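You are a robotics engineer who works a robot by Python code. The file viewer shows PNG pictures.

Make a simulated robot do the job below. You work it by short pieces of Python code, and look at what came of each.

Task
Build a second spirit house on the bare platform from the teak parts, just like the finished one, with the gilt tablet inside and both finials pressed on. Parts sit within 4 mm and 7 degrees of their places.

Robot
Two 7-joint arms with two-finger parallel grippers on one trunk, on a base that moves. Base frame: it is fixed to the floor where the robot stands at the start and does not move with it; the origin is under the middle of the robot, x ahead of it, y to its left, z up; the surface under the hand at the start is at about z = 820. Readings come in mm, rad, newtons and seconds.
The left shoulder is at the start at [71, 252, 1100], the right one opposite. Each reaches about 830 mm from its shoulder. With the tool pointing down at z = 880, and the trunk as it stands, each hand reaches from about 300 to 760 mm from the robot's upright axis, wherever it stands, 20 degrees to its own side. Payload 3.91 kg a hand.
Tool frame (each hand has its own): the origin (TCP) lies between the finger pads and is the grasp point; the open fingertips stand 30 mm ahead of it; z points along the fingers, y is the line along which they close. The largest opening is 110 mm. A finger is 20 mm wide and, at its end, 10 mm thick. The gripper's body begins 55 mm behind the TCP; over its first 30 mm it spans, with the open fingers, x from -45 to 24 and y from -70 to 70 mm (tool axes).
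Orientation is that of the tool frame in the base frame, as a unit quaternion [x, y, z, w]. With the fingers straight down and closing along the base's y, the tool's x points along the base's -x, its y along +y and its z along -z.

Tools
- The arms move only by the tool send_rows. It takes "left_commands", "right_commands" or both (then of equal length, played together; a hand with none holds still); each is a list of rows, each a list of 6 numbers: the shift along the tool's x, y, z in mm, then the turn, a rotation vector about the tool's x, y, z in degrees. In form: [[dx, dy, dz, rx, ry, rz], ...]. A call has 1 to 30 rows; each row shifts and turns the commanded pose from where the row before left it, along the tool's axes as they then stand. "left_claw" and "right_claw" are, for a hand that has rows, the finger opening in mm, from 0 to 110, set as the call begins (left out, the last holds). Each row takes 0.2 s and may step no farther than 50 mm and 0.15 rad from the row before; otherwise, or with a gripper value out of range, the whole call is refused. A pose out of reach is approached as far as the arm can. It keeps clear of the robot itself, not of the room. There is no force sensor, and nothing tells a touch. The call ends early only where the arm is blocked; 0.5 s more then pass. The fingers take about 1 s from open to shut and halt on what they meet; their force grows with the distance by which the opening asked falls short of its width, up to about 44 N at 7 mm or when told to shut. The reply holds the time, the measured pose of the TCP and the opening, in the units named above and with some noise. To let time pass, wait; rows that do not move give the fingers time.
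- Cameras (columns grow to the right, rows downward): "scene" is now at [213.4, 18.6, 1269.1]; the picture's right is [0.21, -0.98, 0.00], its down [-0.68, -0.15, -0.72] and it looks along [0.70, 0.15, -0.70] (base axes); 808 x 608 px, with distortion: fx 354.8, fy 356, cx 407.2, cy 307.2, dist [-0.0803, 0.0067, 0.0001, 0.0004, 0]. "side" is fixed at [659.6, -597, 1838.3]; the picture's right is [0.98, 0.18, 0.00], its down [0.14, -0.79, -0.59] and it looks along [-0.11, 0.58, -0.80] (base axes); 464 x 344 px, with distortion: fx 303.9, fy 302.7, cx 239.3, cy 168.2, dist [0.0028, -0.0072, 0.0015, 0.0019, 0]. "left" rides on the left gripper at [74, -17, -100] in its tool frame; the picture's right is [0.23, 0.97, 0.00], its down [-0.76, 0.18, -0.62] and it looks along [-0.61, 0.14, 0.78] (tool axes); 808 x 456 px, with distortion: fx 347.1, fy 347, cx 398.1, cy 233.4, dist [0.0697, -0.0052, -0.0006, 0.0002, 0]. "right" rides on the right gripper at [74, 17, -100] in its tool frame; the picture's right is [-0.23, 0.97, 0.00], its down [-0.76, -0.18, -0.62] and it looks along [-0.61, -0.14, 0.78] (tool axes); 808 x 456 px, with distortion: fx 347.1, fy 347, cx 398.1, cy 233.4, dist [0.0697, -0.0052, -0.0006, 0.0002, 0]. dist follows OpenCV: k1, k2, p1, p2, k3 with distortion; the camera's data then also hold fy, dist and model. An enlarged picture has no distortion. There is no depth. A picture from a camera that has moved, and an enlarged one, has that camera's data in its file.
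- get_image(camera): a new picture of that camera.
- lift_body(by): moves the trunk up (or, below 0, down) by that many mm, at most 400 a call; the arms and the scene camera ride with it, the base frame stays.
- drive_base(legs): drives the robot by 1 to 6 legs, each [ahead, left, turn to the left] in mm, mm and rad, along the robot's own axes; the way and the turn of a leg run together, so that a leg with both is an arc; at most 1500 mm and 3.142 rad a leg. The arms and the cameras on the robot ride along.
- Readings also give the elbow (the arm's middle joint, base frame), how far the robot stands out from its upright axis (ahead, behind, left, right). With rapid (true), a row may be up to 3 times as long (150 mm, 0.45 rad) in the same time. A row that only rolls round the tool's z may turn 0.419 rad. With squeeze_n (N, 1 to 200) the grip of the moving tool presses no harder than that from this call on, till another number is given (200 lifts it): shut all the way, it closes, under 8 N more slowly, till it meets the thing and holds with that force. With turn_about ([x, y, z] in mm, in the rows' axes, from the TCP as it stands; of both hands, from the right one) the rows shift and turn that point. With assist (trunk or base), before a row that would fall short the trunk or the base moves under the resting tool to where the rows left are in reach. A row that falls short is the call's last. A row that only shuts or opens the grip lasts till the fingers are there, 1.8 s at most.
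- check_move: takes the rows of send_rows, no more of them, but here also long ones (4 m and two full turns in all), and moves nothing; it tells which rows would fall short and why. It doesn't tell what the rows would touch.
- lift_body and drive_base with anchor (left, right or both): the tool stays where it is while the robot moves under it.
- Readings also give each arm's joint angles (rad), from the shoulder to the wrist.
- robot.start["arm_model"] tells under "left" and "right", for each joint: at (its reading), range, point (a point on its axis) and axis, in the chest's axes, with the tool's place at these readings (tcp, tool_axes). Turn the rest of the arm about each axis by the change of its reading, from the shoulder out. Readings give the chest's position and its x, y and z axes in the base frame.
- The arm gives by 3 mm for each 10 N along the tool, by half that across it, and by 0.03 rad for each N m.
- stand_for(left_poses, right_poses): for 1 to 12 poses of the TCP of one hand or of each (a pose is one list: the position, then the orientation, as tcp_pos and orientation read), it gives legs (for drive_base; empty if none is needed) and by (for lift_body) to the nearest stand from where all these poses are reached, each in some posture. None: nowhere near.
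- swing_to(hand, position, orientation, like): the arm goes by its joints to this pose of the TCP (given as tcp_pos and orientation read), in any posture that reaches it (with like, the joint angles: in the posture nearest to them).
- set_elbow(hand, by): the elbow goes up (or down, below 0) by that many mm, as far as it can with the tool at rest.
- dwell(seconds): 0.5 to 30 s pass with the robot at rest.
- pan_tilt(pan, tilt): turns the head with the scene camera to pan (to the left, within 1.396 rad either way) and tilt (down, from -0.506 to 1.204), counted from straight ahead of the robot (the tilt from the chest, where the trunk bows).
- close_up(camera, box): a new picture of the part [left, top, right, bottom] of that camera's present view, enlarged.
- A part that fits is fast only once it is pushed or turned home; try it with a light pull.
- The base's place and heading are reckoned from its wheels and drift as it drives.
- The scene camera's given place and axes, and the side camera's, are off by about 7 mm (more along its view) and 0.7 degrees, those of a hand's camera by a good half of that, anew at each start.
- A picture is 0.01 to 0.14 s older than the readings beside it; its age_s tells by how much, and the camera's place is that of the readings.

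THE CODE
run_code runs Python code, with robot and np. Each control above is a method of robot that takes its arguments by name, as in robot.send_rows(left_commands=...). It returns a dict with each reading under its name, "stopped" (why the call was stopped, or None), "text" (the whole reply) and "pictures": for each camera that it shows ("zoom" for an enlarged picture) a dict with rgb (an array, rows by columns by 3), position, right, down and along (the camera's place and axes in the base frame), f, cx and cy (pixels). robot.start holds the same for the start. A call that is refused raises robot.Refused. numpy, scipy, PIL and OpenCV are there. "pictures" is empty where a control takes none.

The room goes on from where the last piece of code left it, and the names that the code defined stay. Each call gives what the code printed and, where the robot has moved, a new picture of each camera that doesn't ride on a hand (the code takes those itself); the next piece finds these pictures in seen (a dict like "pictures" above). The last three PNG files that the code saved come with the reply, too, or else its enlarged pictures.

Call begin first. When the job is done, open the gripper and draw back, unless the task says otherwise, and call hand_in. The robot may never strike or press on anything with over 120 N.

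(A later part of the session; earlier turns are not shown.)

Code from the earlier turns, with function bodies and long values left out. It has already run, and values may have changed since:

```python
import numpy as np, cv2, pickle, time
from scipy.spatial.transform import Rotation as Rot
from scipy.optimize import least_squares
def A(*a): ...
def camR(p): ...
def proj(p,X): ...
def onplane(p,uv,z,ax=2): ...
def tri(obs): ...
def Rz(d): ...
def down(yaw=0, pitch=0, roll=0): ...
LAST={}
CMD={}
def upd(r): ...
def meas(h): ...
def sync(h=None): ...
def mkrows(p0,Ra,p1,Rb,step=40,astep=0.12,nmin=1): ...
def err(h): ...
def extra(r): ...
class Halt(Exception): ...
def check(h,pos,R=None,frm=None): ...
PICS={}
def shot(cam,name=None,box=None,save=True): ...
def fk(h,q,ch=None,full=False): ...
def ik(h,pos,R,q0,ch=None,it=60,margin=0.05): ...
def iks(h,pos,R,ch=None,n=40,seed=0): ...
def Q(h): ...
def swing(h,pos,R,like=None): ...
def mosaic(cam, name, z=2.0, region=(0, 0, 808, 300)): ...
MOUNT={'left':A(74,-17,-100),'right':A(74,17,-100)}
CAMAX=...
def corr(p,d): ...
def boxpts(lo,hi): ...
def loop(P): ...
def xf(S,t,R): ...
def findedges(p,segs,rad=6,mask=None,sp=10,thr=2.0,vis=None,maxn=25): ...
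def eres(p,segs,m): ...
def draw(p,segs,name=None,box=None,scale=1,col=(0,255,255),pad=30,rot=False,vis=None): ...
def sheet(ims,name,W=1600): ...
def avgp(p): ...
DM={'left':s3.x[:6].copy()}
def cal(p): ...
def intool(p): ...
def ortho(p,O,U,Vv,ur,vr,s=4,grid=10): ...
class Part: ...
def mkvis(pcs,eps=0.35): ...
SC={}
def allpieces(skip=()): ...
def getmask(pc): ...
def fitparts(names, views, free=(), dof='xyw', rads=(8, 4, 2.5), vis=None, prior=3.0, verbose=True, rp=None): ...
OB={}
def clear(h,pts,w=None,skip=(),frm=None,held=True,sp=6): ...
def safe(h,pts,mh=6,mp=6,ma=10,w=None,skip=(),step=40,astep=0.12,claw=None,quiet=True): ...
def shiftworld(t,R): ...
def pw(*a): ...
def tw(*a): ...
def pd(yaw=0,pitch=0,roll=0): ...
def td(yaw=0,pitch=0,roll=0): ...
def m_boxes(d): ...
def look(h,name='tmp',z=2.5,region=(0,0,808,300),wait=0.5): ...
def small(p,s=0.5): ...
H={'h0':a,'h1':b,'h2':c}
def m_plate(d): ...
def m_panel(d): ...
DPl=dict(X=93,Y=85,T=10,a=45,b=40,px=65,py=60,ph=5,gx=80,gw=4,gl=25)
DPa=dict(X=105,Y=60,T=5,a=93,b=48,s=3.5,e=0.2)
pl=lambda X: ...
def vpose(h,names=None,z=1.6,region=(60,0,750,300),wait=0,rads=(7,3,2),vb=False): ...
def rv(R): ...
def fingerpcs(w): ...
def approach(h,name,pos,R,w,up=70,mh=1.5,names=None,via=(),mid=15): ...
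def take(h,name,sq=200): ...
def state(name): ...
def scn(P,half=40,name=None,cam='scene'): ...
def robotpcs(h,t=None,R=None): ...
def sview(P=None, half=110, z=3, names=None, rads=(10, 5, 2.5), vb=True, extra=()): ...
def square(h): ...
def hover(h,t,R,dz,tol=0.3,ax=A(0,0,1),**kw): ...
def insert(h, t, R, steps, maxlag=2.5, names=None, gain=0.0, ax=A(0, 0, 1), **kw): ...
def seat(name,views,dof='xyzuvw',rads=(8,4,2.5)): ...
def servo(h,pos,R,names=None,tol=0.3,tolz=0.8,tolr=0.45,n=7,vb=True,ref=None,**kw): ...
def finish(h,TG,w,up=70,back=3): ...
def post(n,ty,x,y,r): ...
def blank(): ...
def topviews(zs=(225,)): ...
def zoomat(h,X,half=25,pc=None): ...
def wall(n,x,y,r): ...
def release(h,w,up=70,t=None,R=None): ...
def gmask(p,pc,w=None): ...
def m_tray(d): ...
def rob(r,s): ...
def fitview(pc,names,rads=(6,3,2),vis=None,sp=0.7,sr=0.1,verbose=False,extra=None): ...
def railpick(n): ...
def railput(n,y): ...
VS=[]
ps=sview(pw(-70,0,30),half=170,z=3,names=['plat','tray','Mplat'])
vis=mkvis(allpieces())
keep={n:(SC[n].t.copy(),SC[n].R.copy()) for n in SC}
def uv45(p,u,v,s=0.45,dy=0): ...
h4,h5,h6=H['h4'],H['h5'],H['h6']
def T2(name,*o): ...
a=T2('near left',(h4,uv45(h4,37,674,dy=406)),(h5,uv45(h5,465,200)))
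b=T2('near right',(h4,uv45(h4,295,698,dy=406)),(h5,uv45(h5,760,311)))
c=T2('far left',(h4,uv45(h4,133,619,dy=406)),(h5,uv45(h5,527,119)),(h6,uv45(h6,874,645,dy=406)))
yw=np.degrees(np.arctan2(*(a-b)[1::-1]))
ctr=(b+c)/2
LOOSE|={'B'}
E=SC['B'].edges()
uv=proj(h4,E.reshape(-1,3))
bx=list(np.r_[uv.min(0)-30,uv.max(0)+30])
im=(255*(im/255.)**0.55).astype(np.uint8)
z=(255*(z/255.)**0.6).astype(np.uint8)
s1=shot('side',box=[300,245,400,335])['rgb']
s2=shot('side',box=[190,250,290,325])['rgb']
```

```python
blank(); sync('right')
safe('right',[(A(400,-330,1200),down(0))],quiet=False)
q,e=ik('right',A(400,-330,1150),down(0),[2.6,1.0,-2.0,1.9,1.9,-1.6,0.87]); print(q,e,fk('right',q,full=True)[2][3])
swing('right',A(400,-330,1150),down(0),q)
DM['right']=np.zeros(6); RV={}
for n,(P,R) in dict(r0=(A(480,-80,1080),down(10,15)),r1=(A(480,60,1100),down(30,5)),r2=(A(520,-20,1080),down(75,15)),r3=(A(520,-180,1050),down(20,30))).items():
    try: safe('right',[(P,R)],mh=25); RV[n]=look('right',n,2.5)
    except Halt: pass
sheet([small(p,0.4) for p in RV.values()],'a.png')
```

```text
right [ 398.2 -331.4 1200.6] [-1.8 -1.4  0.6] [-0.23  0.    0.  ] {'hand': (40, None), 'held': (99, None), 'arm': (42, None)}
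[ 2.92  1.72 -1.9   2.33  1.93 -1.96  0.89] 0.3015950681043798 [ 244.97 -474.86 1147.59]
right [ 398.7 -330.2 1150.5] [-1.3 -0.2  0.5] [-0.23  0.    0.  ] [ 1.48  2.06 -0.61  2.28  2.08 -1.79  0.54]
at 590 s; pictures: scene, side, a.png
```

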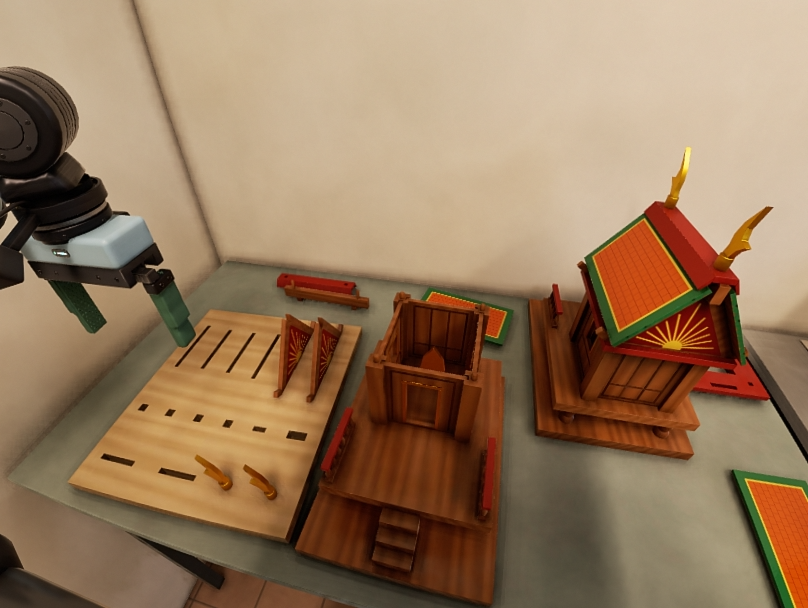

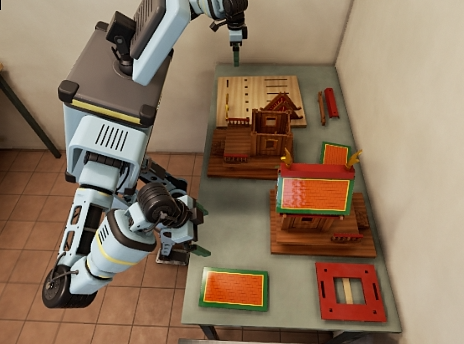

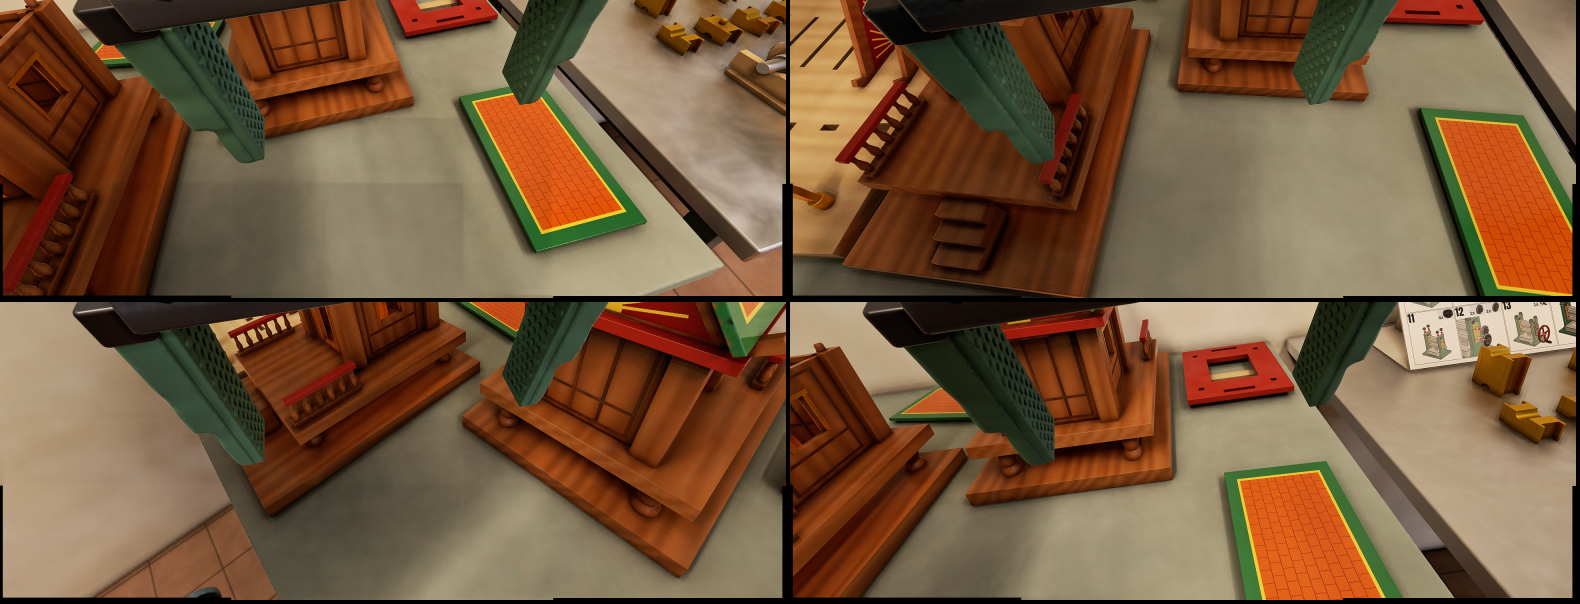

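```python
NM=['plat','Mplat','P3','P4','P1','MP1','MP2','MP3','MP4','Mplate','R1','R2','S','tray','MG1']
vis=mkvis(allpieces()); S=np.concatenate([SC[n].edges() for n in NM]); d=np.zeros(6)
for rad in(30,20,12,6,4):
    Ms=[(p,findedges(corr(p,d),S,rad,getmask(p),vis=vis)) for p in RV.values()]
    s=least_squares(lambda d:np.concatenate([rob(eres(corr(p,d),S,m),max(1,rad/5)) for p,m in Ms]+[d/A(5,5,8,.5,.5,.5)]),d); d=s.x; print(d,np.median(np.abs(s.fun)))
DM['right']=d
for n in RV:
    p=cal(PICS[n]); getmask(p); RV[n],dd=fitview(p,NM,(6,3,2),vis=vis,sp=2,sr=0.2,verbose=True)
p=shot('right',box=[230,90,600,300]); q=intool(p); w=55
S=np.concatenate([loop([(10,s_*w,30),(-10,s_*w,30),(-10,s_*w,-30),(10,s_*w,-30)]) for s_ in(-1,1)]); draw(q,S,'a.png')
r0,r1,r3=RV['r0'],RV['r1'],RV['r3']
cs=onplane(r0,[uv45(r0,*u,s=0.4) for u in[(459,96),(537,251),(647,221)]],835); print(cs)
SC['A']=Part(m_panel,DPa,(cs[0]+cs[2])/2-[0,0,5.8],Rz(np.degrees(np.arctan2(*(cs[0]-cs[1])[1::-1])))); LOOSE|={'A','PL'}
fitparts(['A'],[r0,r1,r3],[],'xyzw',(15,8,4,2.5),prior=10); print(SC['A'].t,SC['A'].yaw())
cs=onplane(r3,[uv45(r3,u-790,v,s=0.4,dy=302) for u,v in[(1183,348),(1187,401),(1294,390),(1262,342)]],840); print(cs)
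```

```text
[ 0.22 -1.71 -7.06  0.29  0.13 -0.1 ] 1.9497636769732407
[-0.06 -2.15 -7.76  0.37  0.11 -0.13] 1.4317864933163575
[-0.18 -2.17 -7.91  0.38  0.09 -0.13] 1.1523909852075398
[-0.17 -2.2  -8.04  0.39  0.08 -0.12] 0.8826590935576605
[-0.24 -2.2  -8.13  0.4   0.07 -0.11] 0.783920094761303
view [-0.54 -0.13  0.18 -0.02  0.07 -0.13] n 461 med 0.43 in 0.82
view [ 0.09  0.94  0.28 -0.14 -0.02  0.02] n 812 med 0.50 in 0.83
view [ 0.37  0.66  0.47 -0.04  0.08 -0.11] n 783 med 0.39 in 0.91
view [ 1.25 -0.72  0.25 -0.06  0.05 -0.11] n 482 med 0.35 in 0.83
[[ 682.89 -260.6   835.  ]
 [ 475.21 -284.76  835.  ]
 [ 488.44 -402.56  835.  ]]
['A'] n 733 med 0.30 in 0.78 {} sd [0.04 0.04 0.07 0.02]
[ 587.38 -332.67  827.63] 6.418724257363472
[[1045.97 -179.34  840.  ]
 [ 835.36 -205.23  840.  ]
 [ 848.84 -371.8   840.  ]
 [1044.75 -343.77  840.  ]]
at 590 s; pictures: a.png
```

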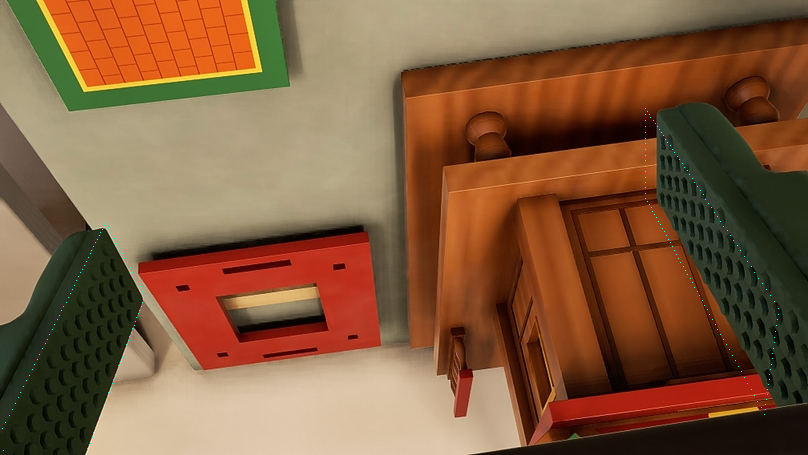

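```python
ql=intool(PICS['c0']); tipsL=np.vstack([onplane(ql,[(657,342),(657,440)],-55.9,1),onplane(ql,[(1291,475),(1247,555)],55.9,1)]); print(tipsL)
tipsR=tipsL*[1,-1,1]; uvR=np.array([(657,112),(657,203),(105,229),(143,293)],float)
pz=dict(p); pz['position']=MOUNT['right']; pz['right'],pz['down'],pz['along']=CAMAX['right']
print(proj(corr(pz,d),tipsR)-uvR)
S=np.concatenate([SC[n].edges() for n in NM]); raw={n:avgp(PICS[n]) for n in RV}
Ms=[(raw[n],findedges(RV[n],S,3,getmask(RV[n]),vis=vis)) for n in RV]
def f(x):
    return np.concatenate([rob(eres(corr(corr(p,x[:6]),x[6+6*i:12+6*i]),S,m),0.7)*0.5 for i,(p,m) in enumerate(Ms)]+[(x[6:].reshape(-1,6)/A(.7,.7,.7,.08,.08,.08)).ravel(),(proj(corr(pz,x[:6]),tipsR)-uvR).ravel()/1.5])
s=least_squares(f,np.r_[d,np.zeros(24)]); DM['right']=s.x[:6].copy(); print(s.x[:6],proj(corr(pz,s.x[:6]),tipsR)-uvR)
for P,R in[(A(400,-380,900),down(6,50)),(A(400,-380,880),down(6,55)),(A(430,-400,880),down(20,50))]:
    print(check('right',[(A(430,-350,1000),down(6,40)),(P,R)]),clear('right',[(A(430,-350,1000),down(6,40)),(P,R)]),P+R@MOUNT['right'],R@CAMAX['right'][2])
```

```text
[[  9.33 -55.9   28.9 ]
 [ -9.71 -55.9   29.18]
 [ 10.17  55.9   26.73]
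 [ -8.66  55.9   27.1 ]]
[[-5.76  0.52]
 [-5.98 -5.29]
 [-8.38  1.72]
 [-7.69  6.52]]
[-1.23 -1.84 -8.37  0.32  0.14 -0.13] [[-0.   -0.32]
 [-0.52 -6.13]
 [-2.07  1.16]
 [-1.84  5.92]]
every row is in reach {'hand': (40, None), 'held': (99, None), 'arm': (42, None)} [ 274.73 -376.07  907.59] [ 1.   -0.04 -0.04]
every row is in reach {'hand': (33.7, 'table'), 'held': (99, None), 'arm': (42, None)} [ 274.54 -376.09  876.74] [ 1.   -0.04  0.05]
every row is in reach {'hand': (32.2, 'table'), 'held': (99, None), 'arm': (42, None)} [ 307.5  -426.49  887.59] [ 0.98  0.2  -0.04]
at 590 s; pictures: scene, side
```

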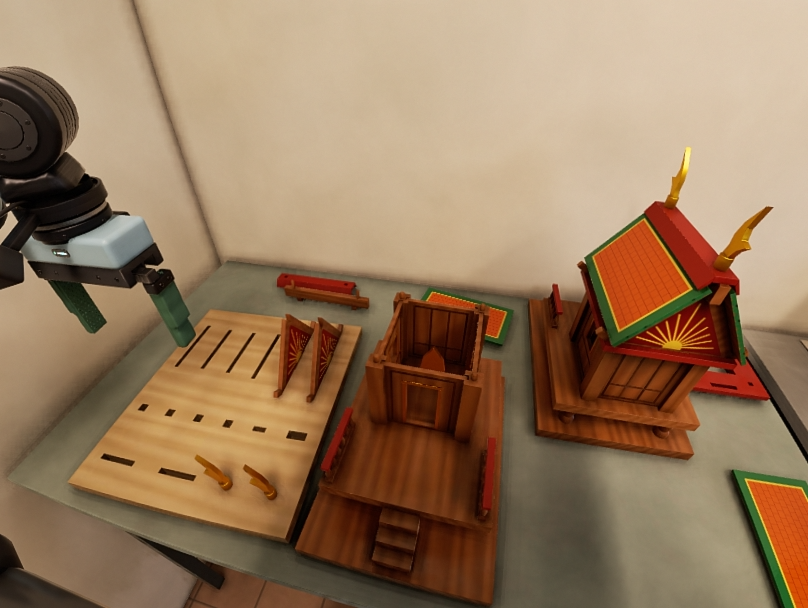

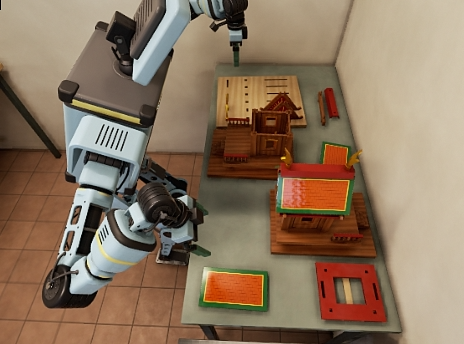

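```python
for n in RV:
    p=cal(PICS[n]); getmask(p); RV[n],dd=fitview(p,NM,(6,3,2),vis=vis,sp=2,sr=0.2)
r0,r3=RV['r0'],RV['r3']
print('our corner',onplane(r0,uv45(r0,722,268,s=0.4),821),'steel',onplane(r0,[uv45(r0,757,251,s=0.4),uv45(r0,560,68,s=0.4)],821),onplane(r0,[uv45(r0,757,251,s=0.4),uv45(r0,560,68,s=0.4)],850))
tb=lambda X:(X-OB['table'].t)@OB['table'].R
print(tb(onplane(r0,[uv45(r0,722,268,s=0.4),uv45(r0,757,251,s=0.4),uv45(r0,560,68,s=0.4)],821)))
OB['steel']=Part(m_boxes,dict(b=[((-60,-2400,-820),(660,-1295,40)),((0,-2400,0),(660,-1370,130)),((400,-2400,0),(660,-1370,330)),((0,-2400,0),(660,-1600,330))]),OB['table'].t,OB['table'].R)
safe('right',[(A(430,-330,1000),down(6,45)),(A(405,-330,868),down(6,70))],mh=15,quiet=False)
p=look('right','u0',3,(150,0,660,200)); print(p['position'])
E=SC['A'].edges(); uv=proj(p,E.reshape(-1,3)); print(uv.min(0),uv.max(0))
p0=cal(shot('right')); u=proj(p0,E.reshape(-1,3)); c=(u.min(0)+u.max(0))/2
z=cal(shot('right',box=[c[0]-130,max(0,c[1]-73),c[0]+130,max(0,c[1]-73)+146])); 
sheet([small(p,0.7),(255*(z['rgb'][::-1,::-1]/255.)**0.6).astype(np.uint8)],'a.png',1000)
```

```text
our corner [[ 443.97 -451.94  821.  ]] steel [[ 453.47 -495.4   821.  ]
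 [ 729.37 -430.53  821.  ]] [[ 445.93 -468.88  850.  ]
 [ 700.31 -409.07  850.  ]]
[[   -4.55 -1290.41     0.15]
 [   -1.67 -1334.8      0.15]
 [  280.83 -1312.       0.15]]
right [ 453.2 -312.7 1056.6] [ 48.2  17.3 188.6] [-5.78 39.35  6.09] {'hand': (27.5, 'table'), 'held': (99, None), 'arm': (42, None)}
[ 329.61 -322.25 1107.31]
[ 228.26 -227.5 ] [795.99 426.35]
at 592 s; pictures: scene, side, a.png
```

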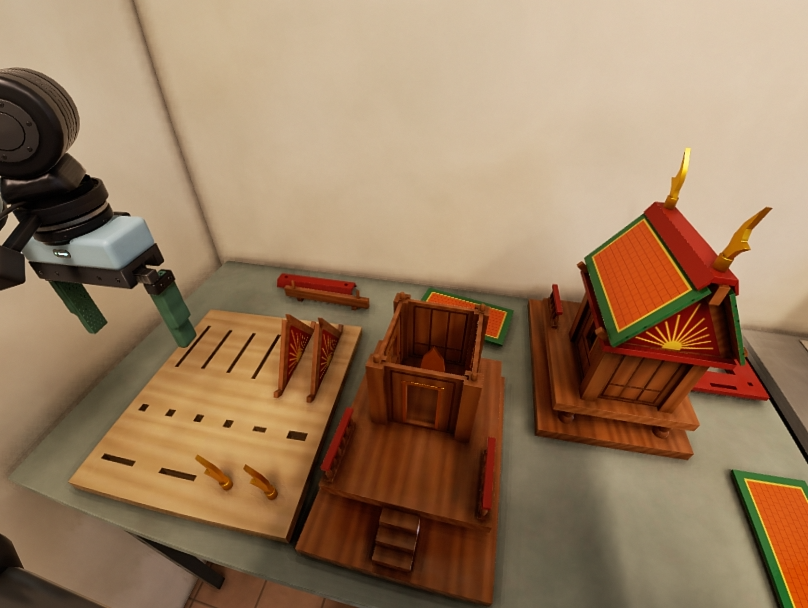

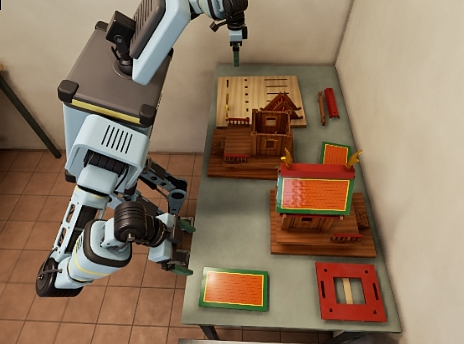

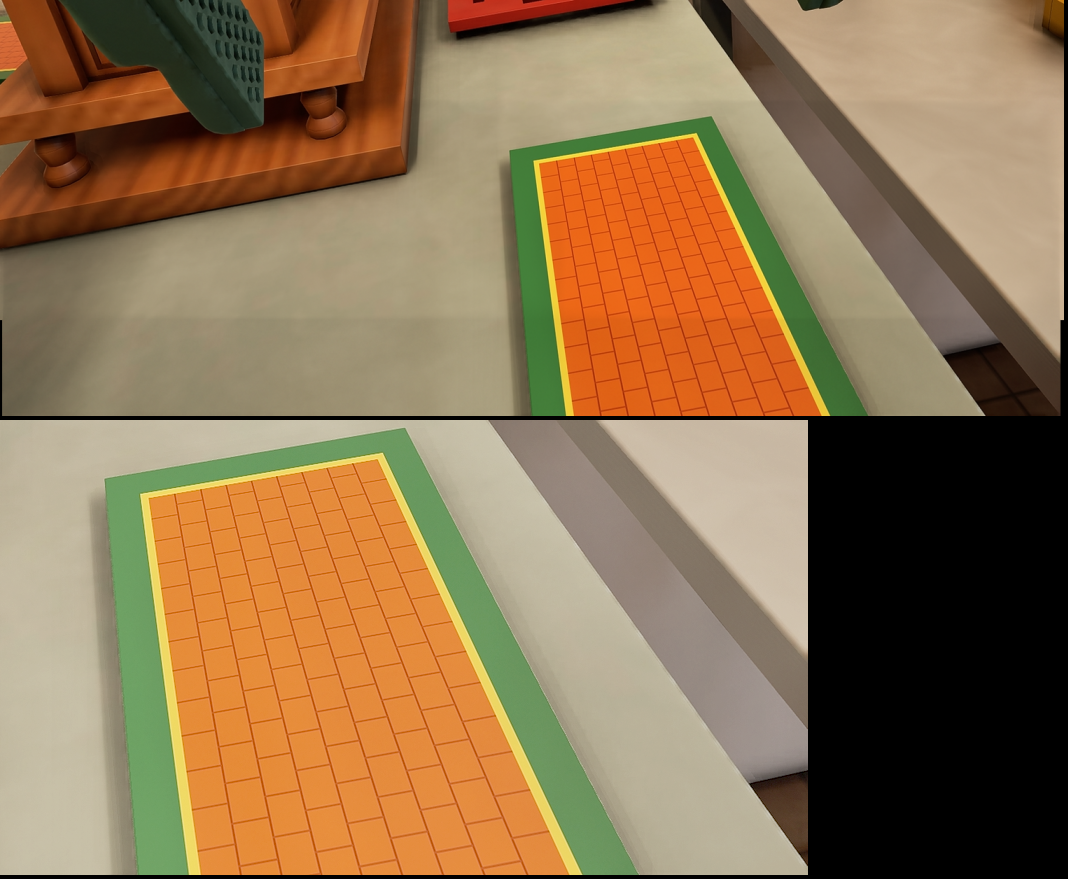

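```python
lib16=r'''
def move(h,pos=None,R=None,step=40,astep=0.12,claw=None,quiet=False,hold=0,maxerr=14,**kw):
    p0,Ra=CMD[h]; p1=p0 if pos is None else np.array(pos,float); Rb=Ra if R is None else R
    rows=mkrows(p0,Ra,p1,Rb,step,astep)+[[0.]*6]*hold
    for i in range(0,len(rows),30):
        a={h+'_commands':rows[i:i+30]}
        if claw is not None: a[h+'_claw']=float(claw)
        r=upd(robot.send_rows(**a,**kw)); LAST['text']=r['text']; x=extra(r)
        if r['stopped'] or 'short' in x:
            print('STOPPED',r['stopped'],x,meas(h)[0],Q(h)); sync(h); raise Halt('stopped')
    CMD[h]=(p1.copy(),Rb.copy()); e=err(h)
    if np.linalg.norm(e[0])>maxerr or np.linalg.norm(e[1])>4:
        print('OFF',e,x,Q(h)); sync(h); raise Halt('off')
    if not quiet: print(h,'at',meas(h)[0],'err',e[0],e[1],'open',LAST[h+'_opening'],x)
    return r
'''
open('lib16.py','w').write(lib16); exec(lib16)
sync('right'); print(Q('right'),LAST['right_elbow'],LAST['robot x, y, heading'],LAST['chest position'])
print(robot.send_rows(right_commands=[[0]*6])['text'][-600:])
for P,R in[(A(405,-330,868),down(6,70)),(A(440,-330,868),down(6,70)),(A(560,-200,885),down(-60,62))]:
    s=iks('right',P,R); print(P)
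    for m,q,e in s[:3]: print('  ',round(m,2),q,e)
```

```text
[-0.21  0.93  1.22  2.51  1.46 -1.76  0.29] [148.4, -437.8, 1024.1] [100.3, 98.1, 0.152] [139.1, 101.4, 1179.5]

left_elbow: [196.4, 675.1, 1210.7]
right_tcp_pos: [453.2, -312.6, 1056.9]
right_orientation: [-0.102, 0.96, 0.033, 0.259]
right_opening: 110.0
right_joint angles: [-0.208, 0.93, 1.216, 2.513, 1.457, -1.759, 0.291]
right_elbow: [148.4, -437.8, 1024.1]
right joints allow a turn about the tool's z of: [2.618, -3.316]
trunk travel left (down, up): [-431.0, 84.0]
robot x, y, heading: [100.3, 98.1, 0.152]
stands out: [442.0, 280.0, 629.0, 605.0]
chest position: [139.1, 101.4, 1179.5]
chest axes: [[0.9089, 0.14, -0.3927], [-0.1522, 0.9883, 0.0], [0.3882, 0.0598, 0.9196]]
head pan, tilt: [0.201, 0.7]
[ 405. -330.  868.]
   0.21 [-0.7   0.21  0.7   2.31  1.67 -0.33 -1.03] [ -63.37 -274.82 1005.28]
   0.21 [ 0.26  1.79 -1.45  2.31  1.8   1.32 -0.53] [ 255.71 -470.66 1214.96]
   0.21 [-0.87  0.43  0.61  2.31  2.5  -0.06 -1.76] [ -53.01 -338.94 1061.39]
[ 440. -330.  868.]
   0.23 [-0.68  0.38  0.63  2.29 -1.81  0.21  2.52] [ -35.55 -323.39 1009.39]
   0.23 [-0.68  0.39  0.63  2.29 -1.81  0.2   2.52] [ -35.46 -324.02 1009.95]
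   0.23 [-0.92  0.69  0.55  2.29  1.82  0.19 -0.96] [  -0.09 -401.85 1086.23]
[ 560. -200.  885.]
   0.28 [ 0.38  0.08 -0.21  2.16  2.14  1.73 -2.11] [ 220.38 -162.12  838.9 ]
   0.16 [ 0.41  0.21 -0.29  2.16 -0.92 -1.85  1.11] [ 236.46 -199.68  844.6 ]
   0.08 [ 2.09  0.64 -2.44  2.16 -2.28  1.92 -0.24] [ 499.88 -282.64 1180.89]
at 592 s; pictures: scene, side
```

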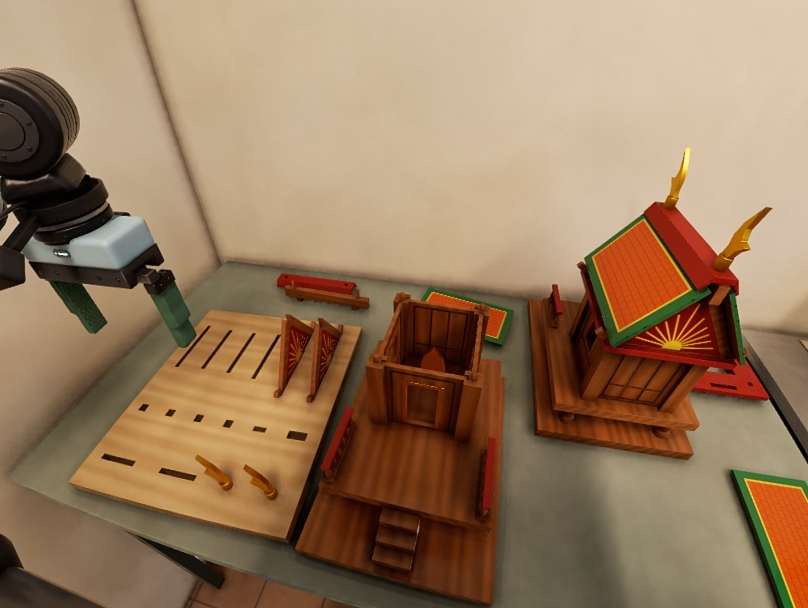

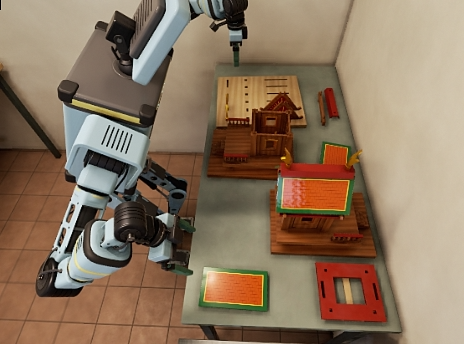

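```python
lib17=r'''
def check(h,pos,R=None):
    p0,Ra=CMD[h]; rows=[]
    pts=[(pos,R)] if not isinstance(pos,list) else pos
    L=[];a,B=p0,Ra
    for p1,Rb in pts:
        Rb=B if Rb is None else Rb; L.append(max(np.linalg.norm(np.array(p1)-a),np.linalg.norm(rv(B.T@Rb))*5.8)); a,B=np.array(p1,float),Rb
    st=max(35,sum(L)/(29-len(pts)))
    for p1,Rb in pts:
        p1=np.array(p1,float); Rb=Ra if Rb is None else Rb
        rows+=mkrows(p0,Ra,p1,Rb,st,st/332); p0,Ra=p1,Rb
    return robot.check_move(**{h+'_commands':rows})['text']
'''
open('lib17.py','w').write(lib17); exec(lib17)
safe('right',[(A(500,-320,960),down(6,25)),(A(460,-330,890),down(6,50)),(A(435,-330,872),down(6,70))],mh=12,quiet=False)
p=look('right','u0',3,(150,0,660,200)); print(p['position'])
E=SC['A'].edges(); p0=cal(shot('right')); u=proj(p0,E.reshape(-1,3)); c=(u.min(0)+u.max(0))/2
z=cal(shot('right',box=[c[0]-130,max(0,c[1]-73),c[0]+130,max(0,c[1]-73)+146])); 
sheet([small(p,0.7),(255*(z['rgb'][::-1,::-1]/255.)**0.6).astype(np.uint8)],'a.png',1000)
```

```text
right [ 439.8 -329.5  870.8] [ 4.8  0.5 -1.2] [ 0.25 -0.1   0.04] {'hand': (20.8, 'A'), 'held': (99, None), 'arm': (42, None)}
[ 311.94 -325.27  831.41]
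at 596 s; pictures: scene, side, a.png
```

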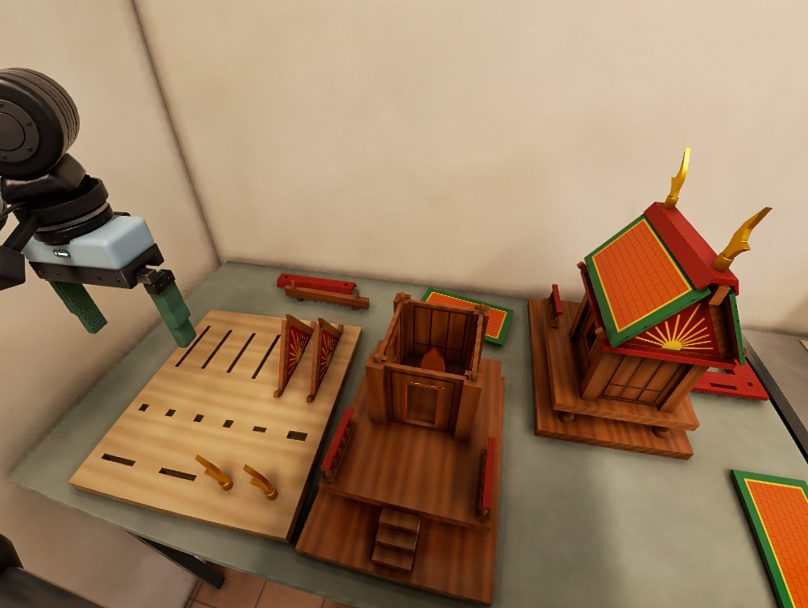

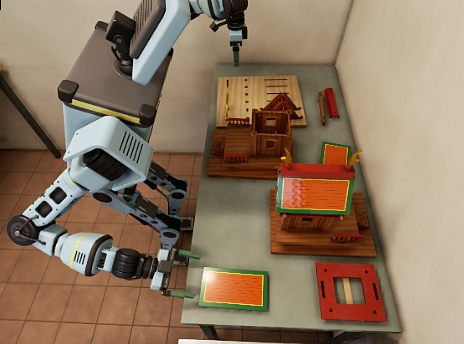

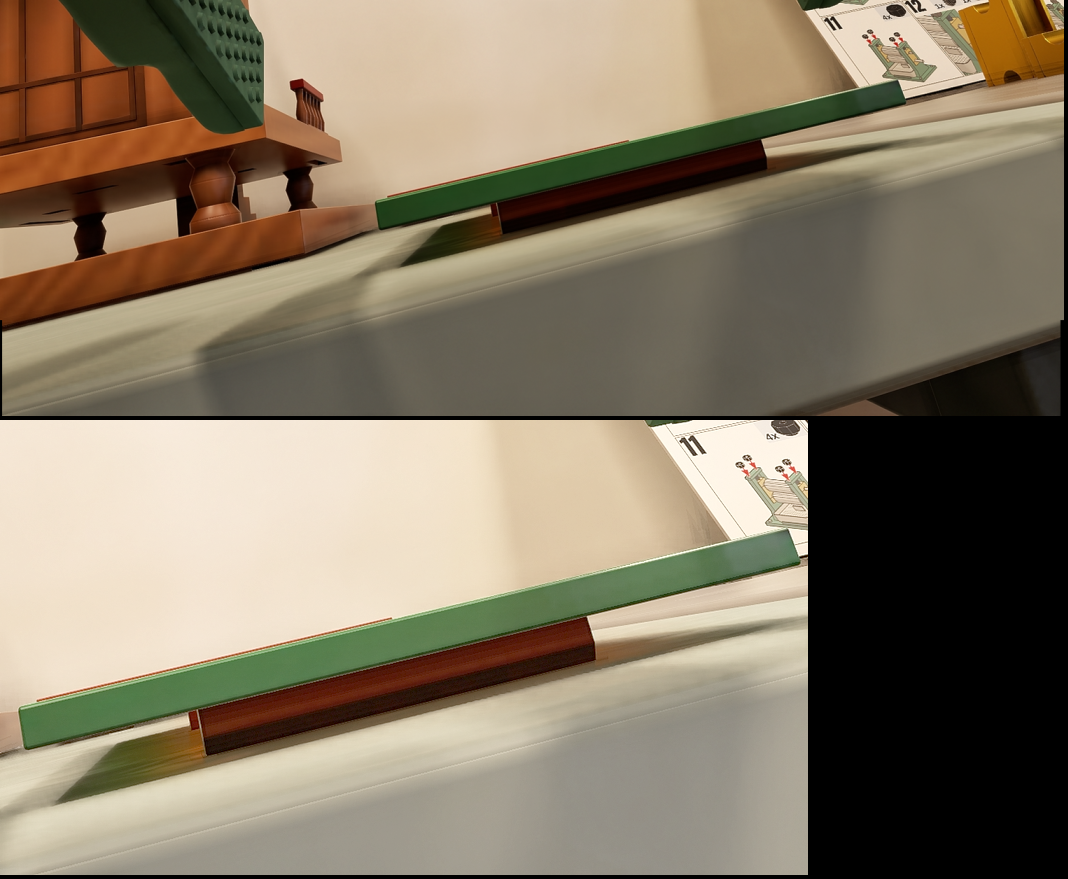

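```python
A_=SC['A']; al=lambda X:(X-A_.t)@A_.R
z['cam']='right'; z['_m']=np.ones(z['rgb'].shape[:2],np.uint8)
def uvz(u,v): return (807-u,454-(v-420))
obsz=np.array([uvz(20,706),uvz(26,748),uvz(788,530),uvz(799,563)]); X=xf([(-105,60.5,5.8),(-105,60.5,0),(-105,-60.5,5.8),(-105,-60.5,0)],A_.t,A_.R)
s=least_squares(lambda d:np.r_[(proj(corr(z,d),X)-obsz).ravel()/2,d/A(2,2,2,.1,.1,.1)],np.zeros(6)); z2=corr(z,s.x); print(s.x,s.fun[:8]*2)
zl=dict(z2); zl['position']=al(z2['position']); zl['right'],zl['down'],zl['along']=camR(z2)@A_.R
for x in(-76,-72): print(x,onplane(zl,[uvz(199,710),uvz(208,754),uvz(588,618),uvz(595,659)],x,0).ravel())
safe('right',[(A(460,-330,890),down(6,50)),(A(500,-300,980),down(6,25)),(A(420,-220,1000),down(90,30)),(A(380,-200,990),down(130,35))],mh=12,quiet=False)
a=cal(shot('right')); 
P=np.array(LAST['robot x, y, heading']); Rb=Rz(np.degrees(P[2])); Ob=A(P[0],P[1],0)
sheet([a['rgb'][::-1,::-1],ortho(a,Ob+Rb@A(0,-90,0),Rb[:,0],Rb[:,2],(-250,350),(500,1150),1,50)],'a.png')
```

```text
[ 1.33 -1.13 -0.27 -0.01 -0.02  0.02] [ 0.    0.15 -0.12 -0.71  1.37  1.97 -1.02 -1.49]
-76 [-76.    35.16  -0.87 -76.    35.06  -7.95 -76.   -35.52  -0.99 -76.   -34.55  -7.92]
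-72 [-72.    35.07  -0.95 -72.    34.97  -8.17 -72.   -37.04  -1.07 -72.   -36.06  -8.14]
right [ 381.9 -201.   990.1] [ 1.9 -1.   0.1] [ 0.02  0.06 -0.  ] {'hand': (20.8, 'A'), 'held': (99, None), 'arm': (42, None)}
at 603 s; pictures: scene, side, a.png
```

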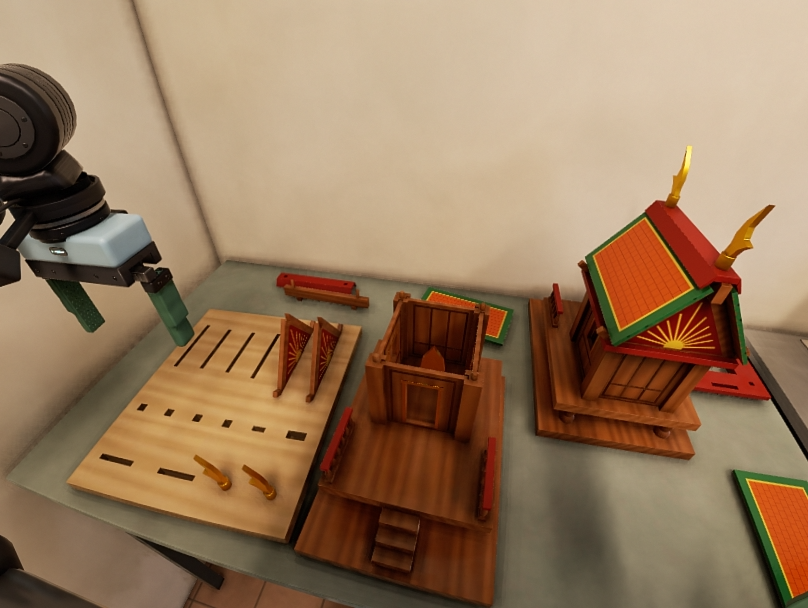

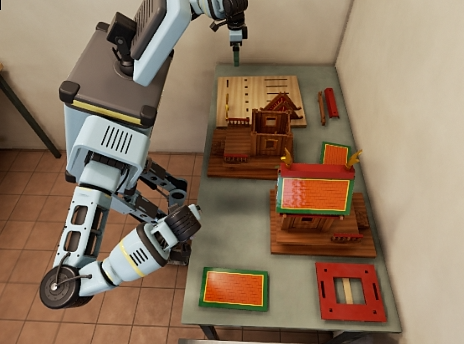

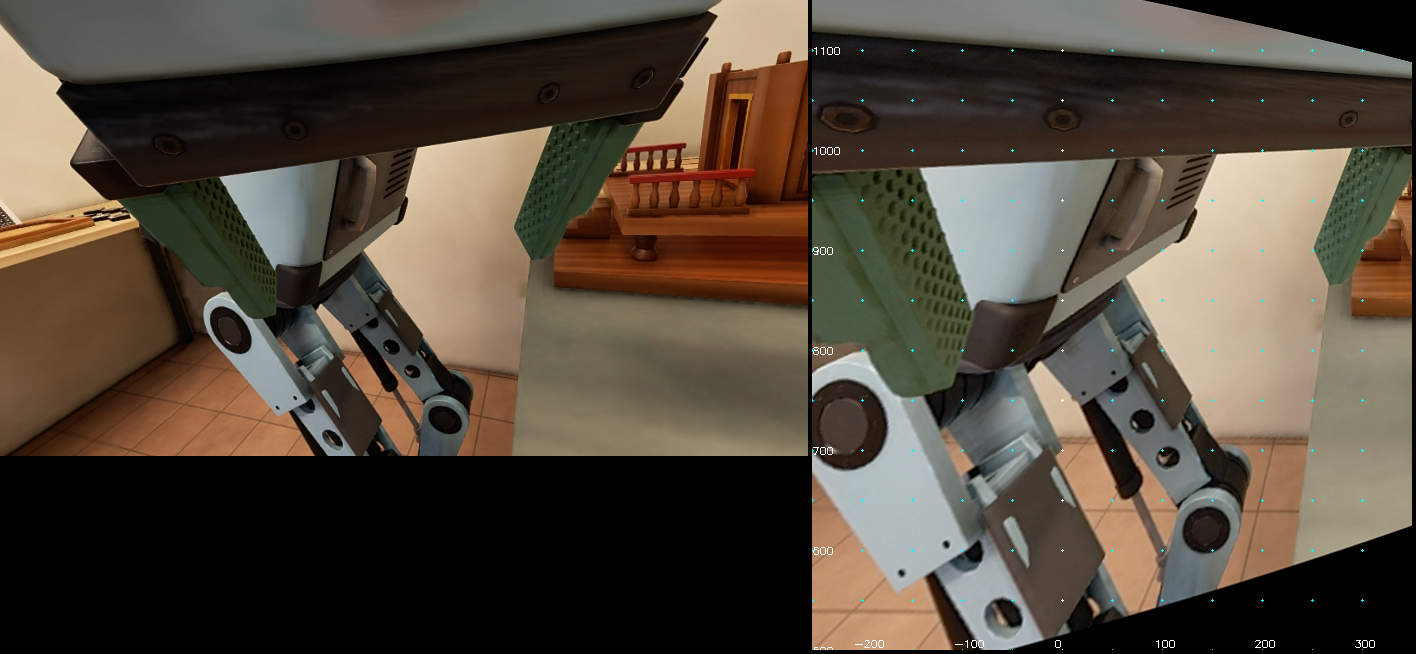

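```python
blank(); DPa['cleats']=[((70,-35,-8),(76,35,0)),((-76,-35,-8),(-70,35,0))]; DPa['T']=6.0
def base():
    P=LAST['robot x, y, heading']; return A(P[0],P[1],0),Rz(np.degrees(P[2]))
def bw(*a): O,R=base(); return O+R@A(*a)
def bd(*a): return base()[1]@down(*a)
def drive(*legs):
    r=upd(robot.drive_base(legs=[[float(x) for x in l] for l in legs])); sync(); O,R=base()
    print('drive',r['stopped'],extra(r),LAST['robot x, y, heading'],'table frame',tb(O),LAST['chest position'])
    if r['stopped']: raise Halt('drive')
safe('right',[(A(430,-220,1020),down(80,20)),(bw(350,-350,1100),bd(10,5))],quiet=False)
sync('left'); safe('left',[(bw(330,340,1190),bd(0,0))],quiet=False); print(LAST['left_elbow'],LAST['right_elbow'])
drive([0,-235,0]); drive([120,0,0])
robot.pan_tilt(pan=-0.25,tilt=0.65)
```

```text
right [ 502.1 -194.3 1100.7] [2.84 0.57 0.7 ] [ 0.27 -0.3  -0.04] {'hand': (40, None), 'held': (99, None), 'arm': (42, None)}
left [ 377.   482.8 1191.2] [ 2.09 -1.35  1.2 ] [-0.13  0.22  0.12] {'hand': (40, None), 'held': (99, None), 'arm': (42, None)}
[185.2, 673.9, 1235.9] [311.4, -453.9, 1237.9]
drive None  [139.7, -133.3, 0.148] table frame [-257.65 -929.78 -820.85] [174.1, -132.1, 1182.8]
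drive None  [261.1, -118.4, 0.149] table frame [-135.39 -933.24 -820.85] [290.3, -113.7, 1182.1]
at 615 s; pictures: scene, side, a.png
```

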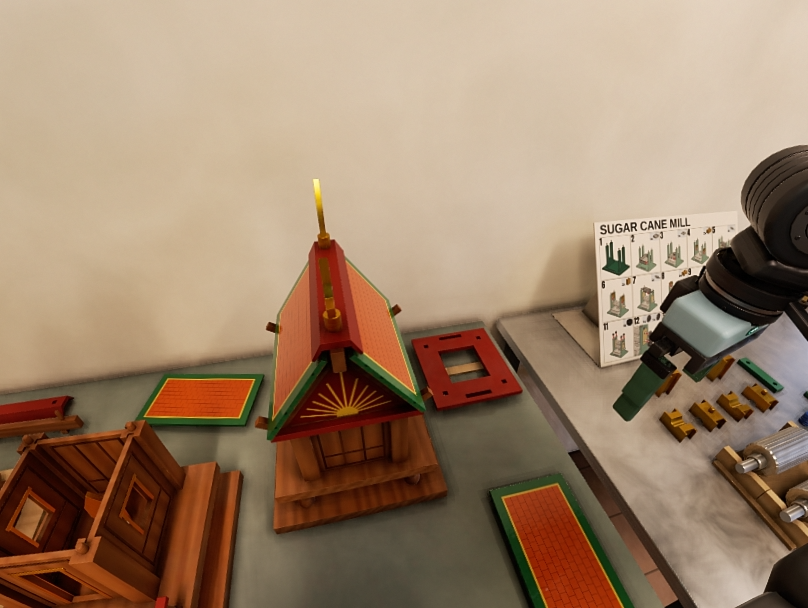

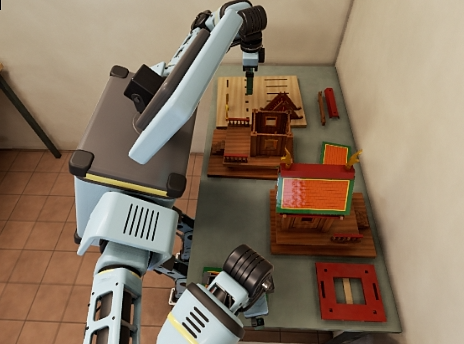

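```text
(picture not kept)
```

```python
OB['model'].t=SC['Mplat'].t.copy(); OB['model'].R=SC['Mplat'].R.copy()
lib18=r'''
def reloc(views,names,rads=(25,12,6,3)):
    for rad in rads:
        vv=mkvis(allpieces()+robotpcs('left')+robotpcs('right')) ; v0=mkvis(allpieces()); S=np.concatenate([SC[n].edges() for n in names]); c=S.reshape(-1,3).mean(0)
        Ms=[(pc,findedges(pc,S,rad*pc['f']/877,getmask(pc),vis=vv if pc['cam']=='scene' else v0)) for pc in views]; Ms=[a for a in Ms if a[1] is not None]
        f=lambda x:np.concatenate([rob(eres(pc,xf(S-c,c+x[:3],Rz(x[3])),m),max(1,rad/5)) for pc,m in Ms]+[x/A(10,10,1,2)])
        s=least_squares(f,np.zeros(4)); R=Rz(s.x[3]); shiftworld(c+s.x[:3]-R@c,R)
        print('reloc',s.x,'n',len(s.fun),'med %.2f'%np.median(np.abs(s.fun)))
def sraw(z=1.6,reg=(0,100,808,608)):
    p=corr(mosaic('scene','stmp',z,reg),DM['scene']); getmask(p); return p
'''
open('lib18.py','w').write(lib18); exec(lib18)
MN=['Mplat','MP1','MP2','MP3','MP4','Mplate','MG1','MA','MB','Mcap']
safe('right',[(A(720,-330,1080),down(25,15))],mh=25,quiet=False); a=look('right','p0',2.5)
reloc([a,sraw()],MN+['plat','P1','P2','P3','P4','A','B'])
safe('right',[(A(830,-320,1010),down(15,5))],mh=25,quiet=False); b=look('right','p1',2.5)
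safe('right',[(A(880,-330,990),down(90,0))],mh=25,quiet=False); c=look('right','p2',2.5); print(LAST['right_elbow'],Q('right'))
sheet([small(p,0.4) for p in(a,b,c)],'a.png')
```

```text
right [ 721.3 -330.3 1079. ] [ 1.3 -0.3 -1. ] [0.07 0.07 0.06] {'hand': (40, None), 'held': (99, None), 'arm': (40.7, 'steel')}
reloc [ 2.39 -1.56 -0.78 -0.05] n 1535 med 0.85
reloc [ 0.1  -0.16  0.05 -0.01] n 1568 med 0.61
reloc [-0.06  0.09 -0.    0.03] n 1580 med 0.51
reloc [-0.02  0.07  0.01  0.01] n 1488 med 0.44
right [ 829.8 -320.6 1008.4] [-0.2 -0.6 -1.6] [ 0.13  0.16 -0.05] {'hand': (40, None), 'held': (99, None), 'arm': (33.9, 'steel')}
right [ 880.6 -329.6  990.1] [0.6 0.4 0.1] [0.08 0.08 0.16] {'hand': (27.5, 'steel'), 'held': (99, None), 'arm': (10.2, 'steel')}
[638.6, -508.5, 1245.1] [-0.83  2.46  1.03  1.38  1.9  -1.32 -0.84]
at 621 s; pictures: scene, side, a.png
```

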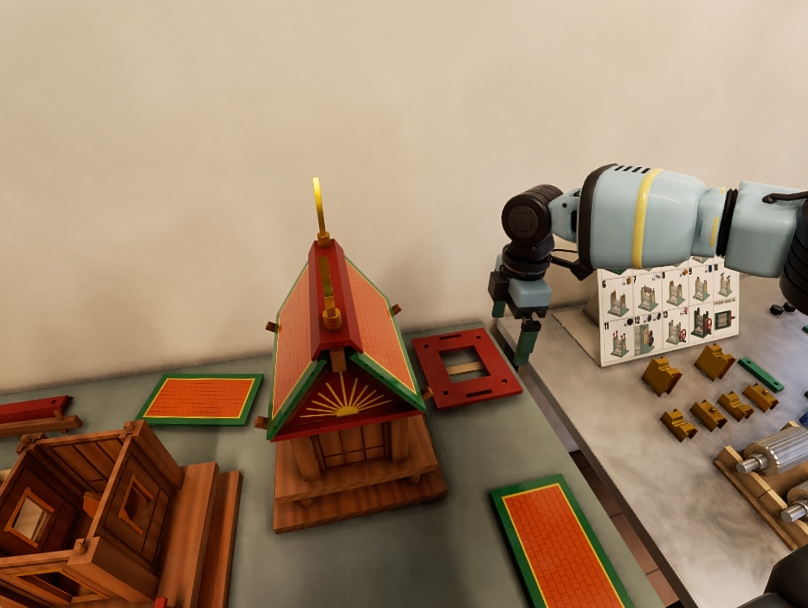

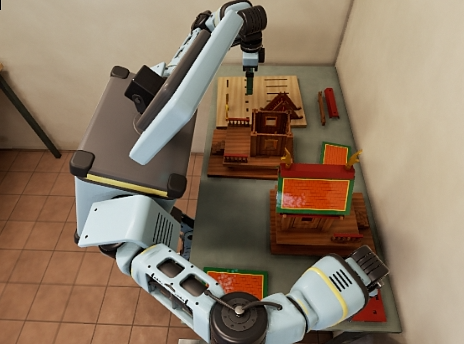

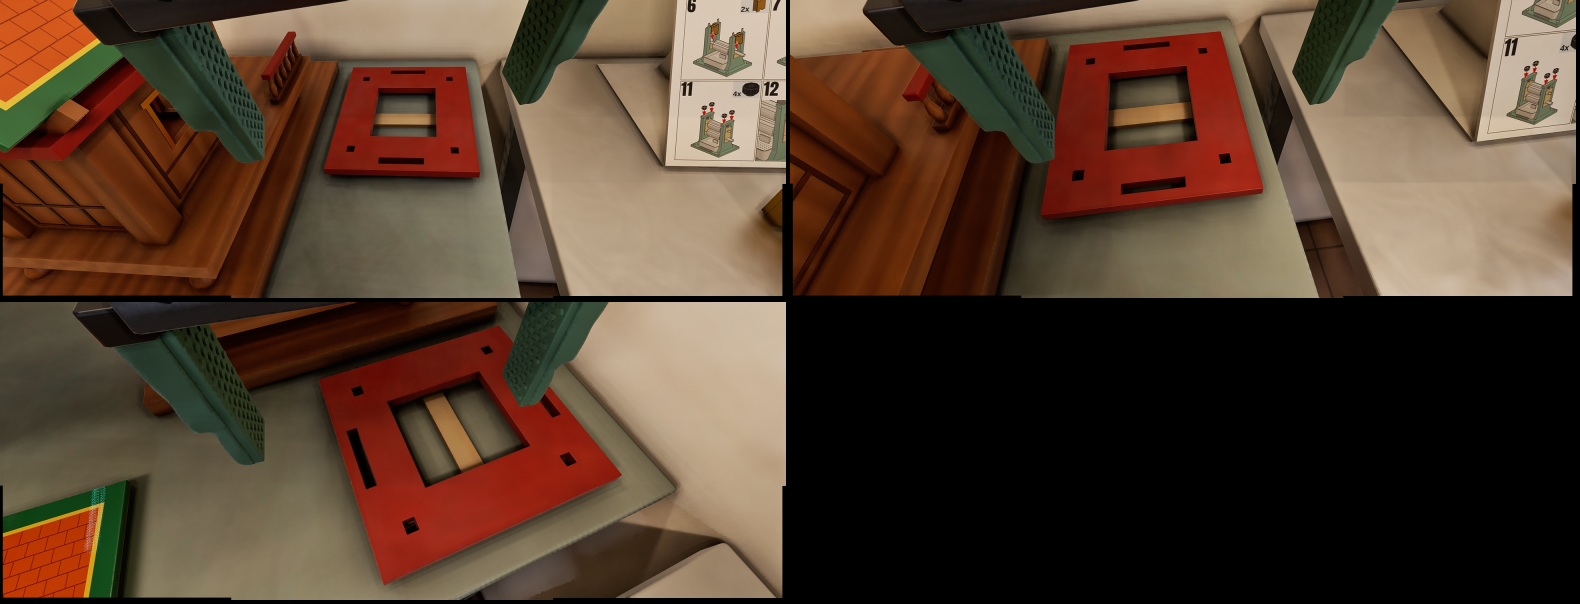

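```python
PV=[fitview(p,MN+['A'],sp=1,sr=0.1,verbose=True)[0] for p in(a,b,c)]; a,b,c=PV
k=[T2('c',(a,uv45(a,*u,s=.4)),(b,uv45(b,v[0]-790,v[1],s=.4)),(c,uv45(c,*w_,s=.4,dy=302))) for u,v,w_ in[((324,171),(1042,215),(319,380)),((480,173),(1263,189),(385,583)),((466,67),(1221,31),(622,474)),((352,68),(1071,45),(500,326))]]
k=np.array(k); SC['PL']=Part(m_plate,DPl,k.mean(0)-[0,0,10],Rz(np.degrees(np.arctan2(*((k[2]+k[3]-k[0]-k[1]))[1::-1]))))
Pq=SC['PL']; print((onplane(c,[uv45(c,u,v,s=.4,dy=302) for u,v in[(388,402),(481,372),(529,445),(426,487),(411,526),(348,430),(377,486)]],Pq.t[2]+10)-Pq.t)@Pq.R)
DPl.update(a=46,b=41,ph=4.8,gx=81,gw=3.8,gl=25.5)
fitparts(['PL'],PV,list(DPl),'xyzuvw',(12,6,3,2),prior=5); print(Pq.t,Rot.from_matrix(Pq.R).as_euler('xyz',degrees=True))
bl=T2('card foot',(a,uv45(a,665,166,s=.4)),(b,uv45(b,1477-790,141,s=.4))); ps=corr(seen['scene'],DM['scene']) ; ps['cam']='scene'
print(tb(bl),tb(onplane(ps,(594,222),bl[0]+40,0)),tb(onplane(ps,(738,337),bl[2])))
draw(c,Pq.edges(),'a.png',box='auto',vis=mkvis(Pq.pieces()),rot=True)
```

```text
view [ 1.16 -0.17  2.08 -0.05 -0.16 -0.02] n 346 med 0.49 in 0.75
view [ 0.26  0.94  0.11 -0.02 -0.04 -0.02] n 85 med 0.41 in 0.75
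view [-0.04  0.1  -0.91  0.04 -0.05  0.06] n 73 med 0.43 in 0.77
c [ 837.62 -207.    838.27] [1.2 1.3 0.9]
c [ 862.87 -376.49  837.9 ] [0.8 0.8 0.2]
c [1050.64 -349.85  839.23] [1.7 1.4 1.4]
c [1028.67 -177.85  836.07] [1.9 2.1 0.8]
[[-45.46  41.15  10.  ]
 [ 47.07  40.21  10.  ]
 [ 44.96 -39.07  10.  ]
 [-45.84 -39.5   10.  ]
 [-66.85 -60.48  10.  ]
 [-85.94  27.6   10.  ]
 [-79.34 -25.37  10.  ]]
['PL'] n 1031 med 0.19 in 0.83 {'X': 94.32, 'Y': 85.27, 'T': 9.53, 'a': 45.22, 'b': 40.23, 'px': 65.24, 'py': 60.22, 'ph': 4.57, 'gx': 81.31, 'gw': 4.35, 'gl': 25.48} sd [0.03 0.03 0.08 0.04 0.04 0.02]
[ 942.81 -278.85  833.68] [-0.04 -0.01  8.26]
card foot [ 912.78 -570.95  830.15] [1.9 1.9]
[  439.26 -1476.36    10.01] [[  493.66 -1384.     315.67]] [[  428.62 -1882.2     10.01]]
at 621 s; pictures: a.png
```

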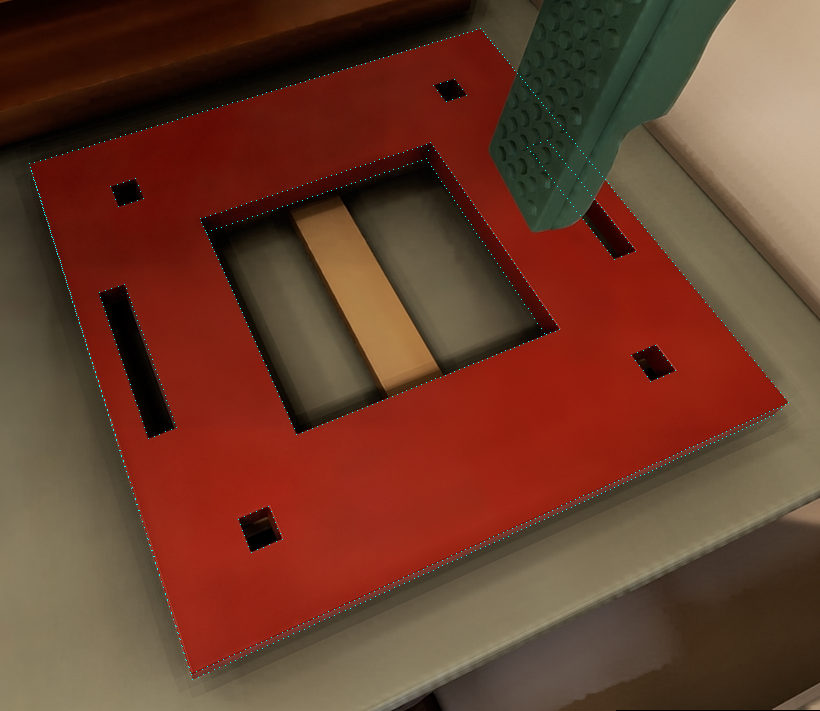

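```python
blank(); DPl.update(X=94,Y=85,T=10,a=45,b=40,px=65,py=60,ph=4.55,gx=81,gw=4.35,gl=25.4); Pq.t[2]-=0.4; Pq.R=Rz(Pq.yaw())
OB['steel'].d['b']=[((-60,-2400,-820),(660,-1295,20)),((0,-2400,0),(660,-1420,100)),((420,-2400,0),(660,-1450,340)),((0,-2400,0),(660,-1650,330))]
OB['stick']=Part(m_boxes,dict(b=[((-10,-85,-13),(10,85,-0.5))]),Pq.t.copy(),Pq.R.copy())
OB['model'].d['p'][0]=boxpts((-245,-125,-80),(105,125,0))
OB['model'].d['p'].append(boxpts((-180,-105,0),(-80,105,45)))
Pg=Pq.t+Pq.R@A(-69.5,0,26); Rg=Pq.R@down(90)
print(check('right',[(Pg+[0,0,70],Rg),(Pg,Rg)]))
t,R,pc=approach('right','PL',Pg,Rg,66,up=70,names=['PL','Mplat','A']); print(Q('right'),LAST['right_elbow'])
sheet([small(pc,0.7)],'a.png')
```

```text
every row is in reach
way in {'hand': (8.5, 'PL'), 'held': (99, None), 'arm': (42, None)}
servo 7 left over [0.4  0.49 0.14] [ 0.22 -0.28 -0.08]
[-1.1   2.56  1.04  1.31  1.77 -1.12 -0.89] [661.1, -477.0, 1178.6]
at 629 s; pictures: scene, side, a.png
```

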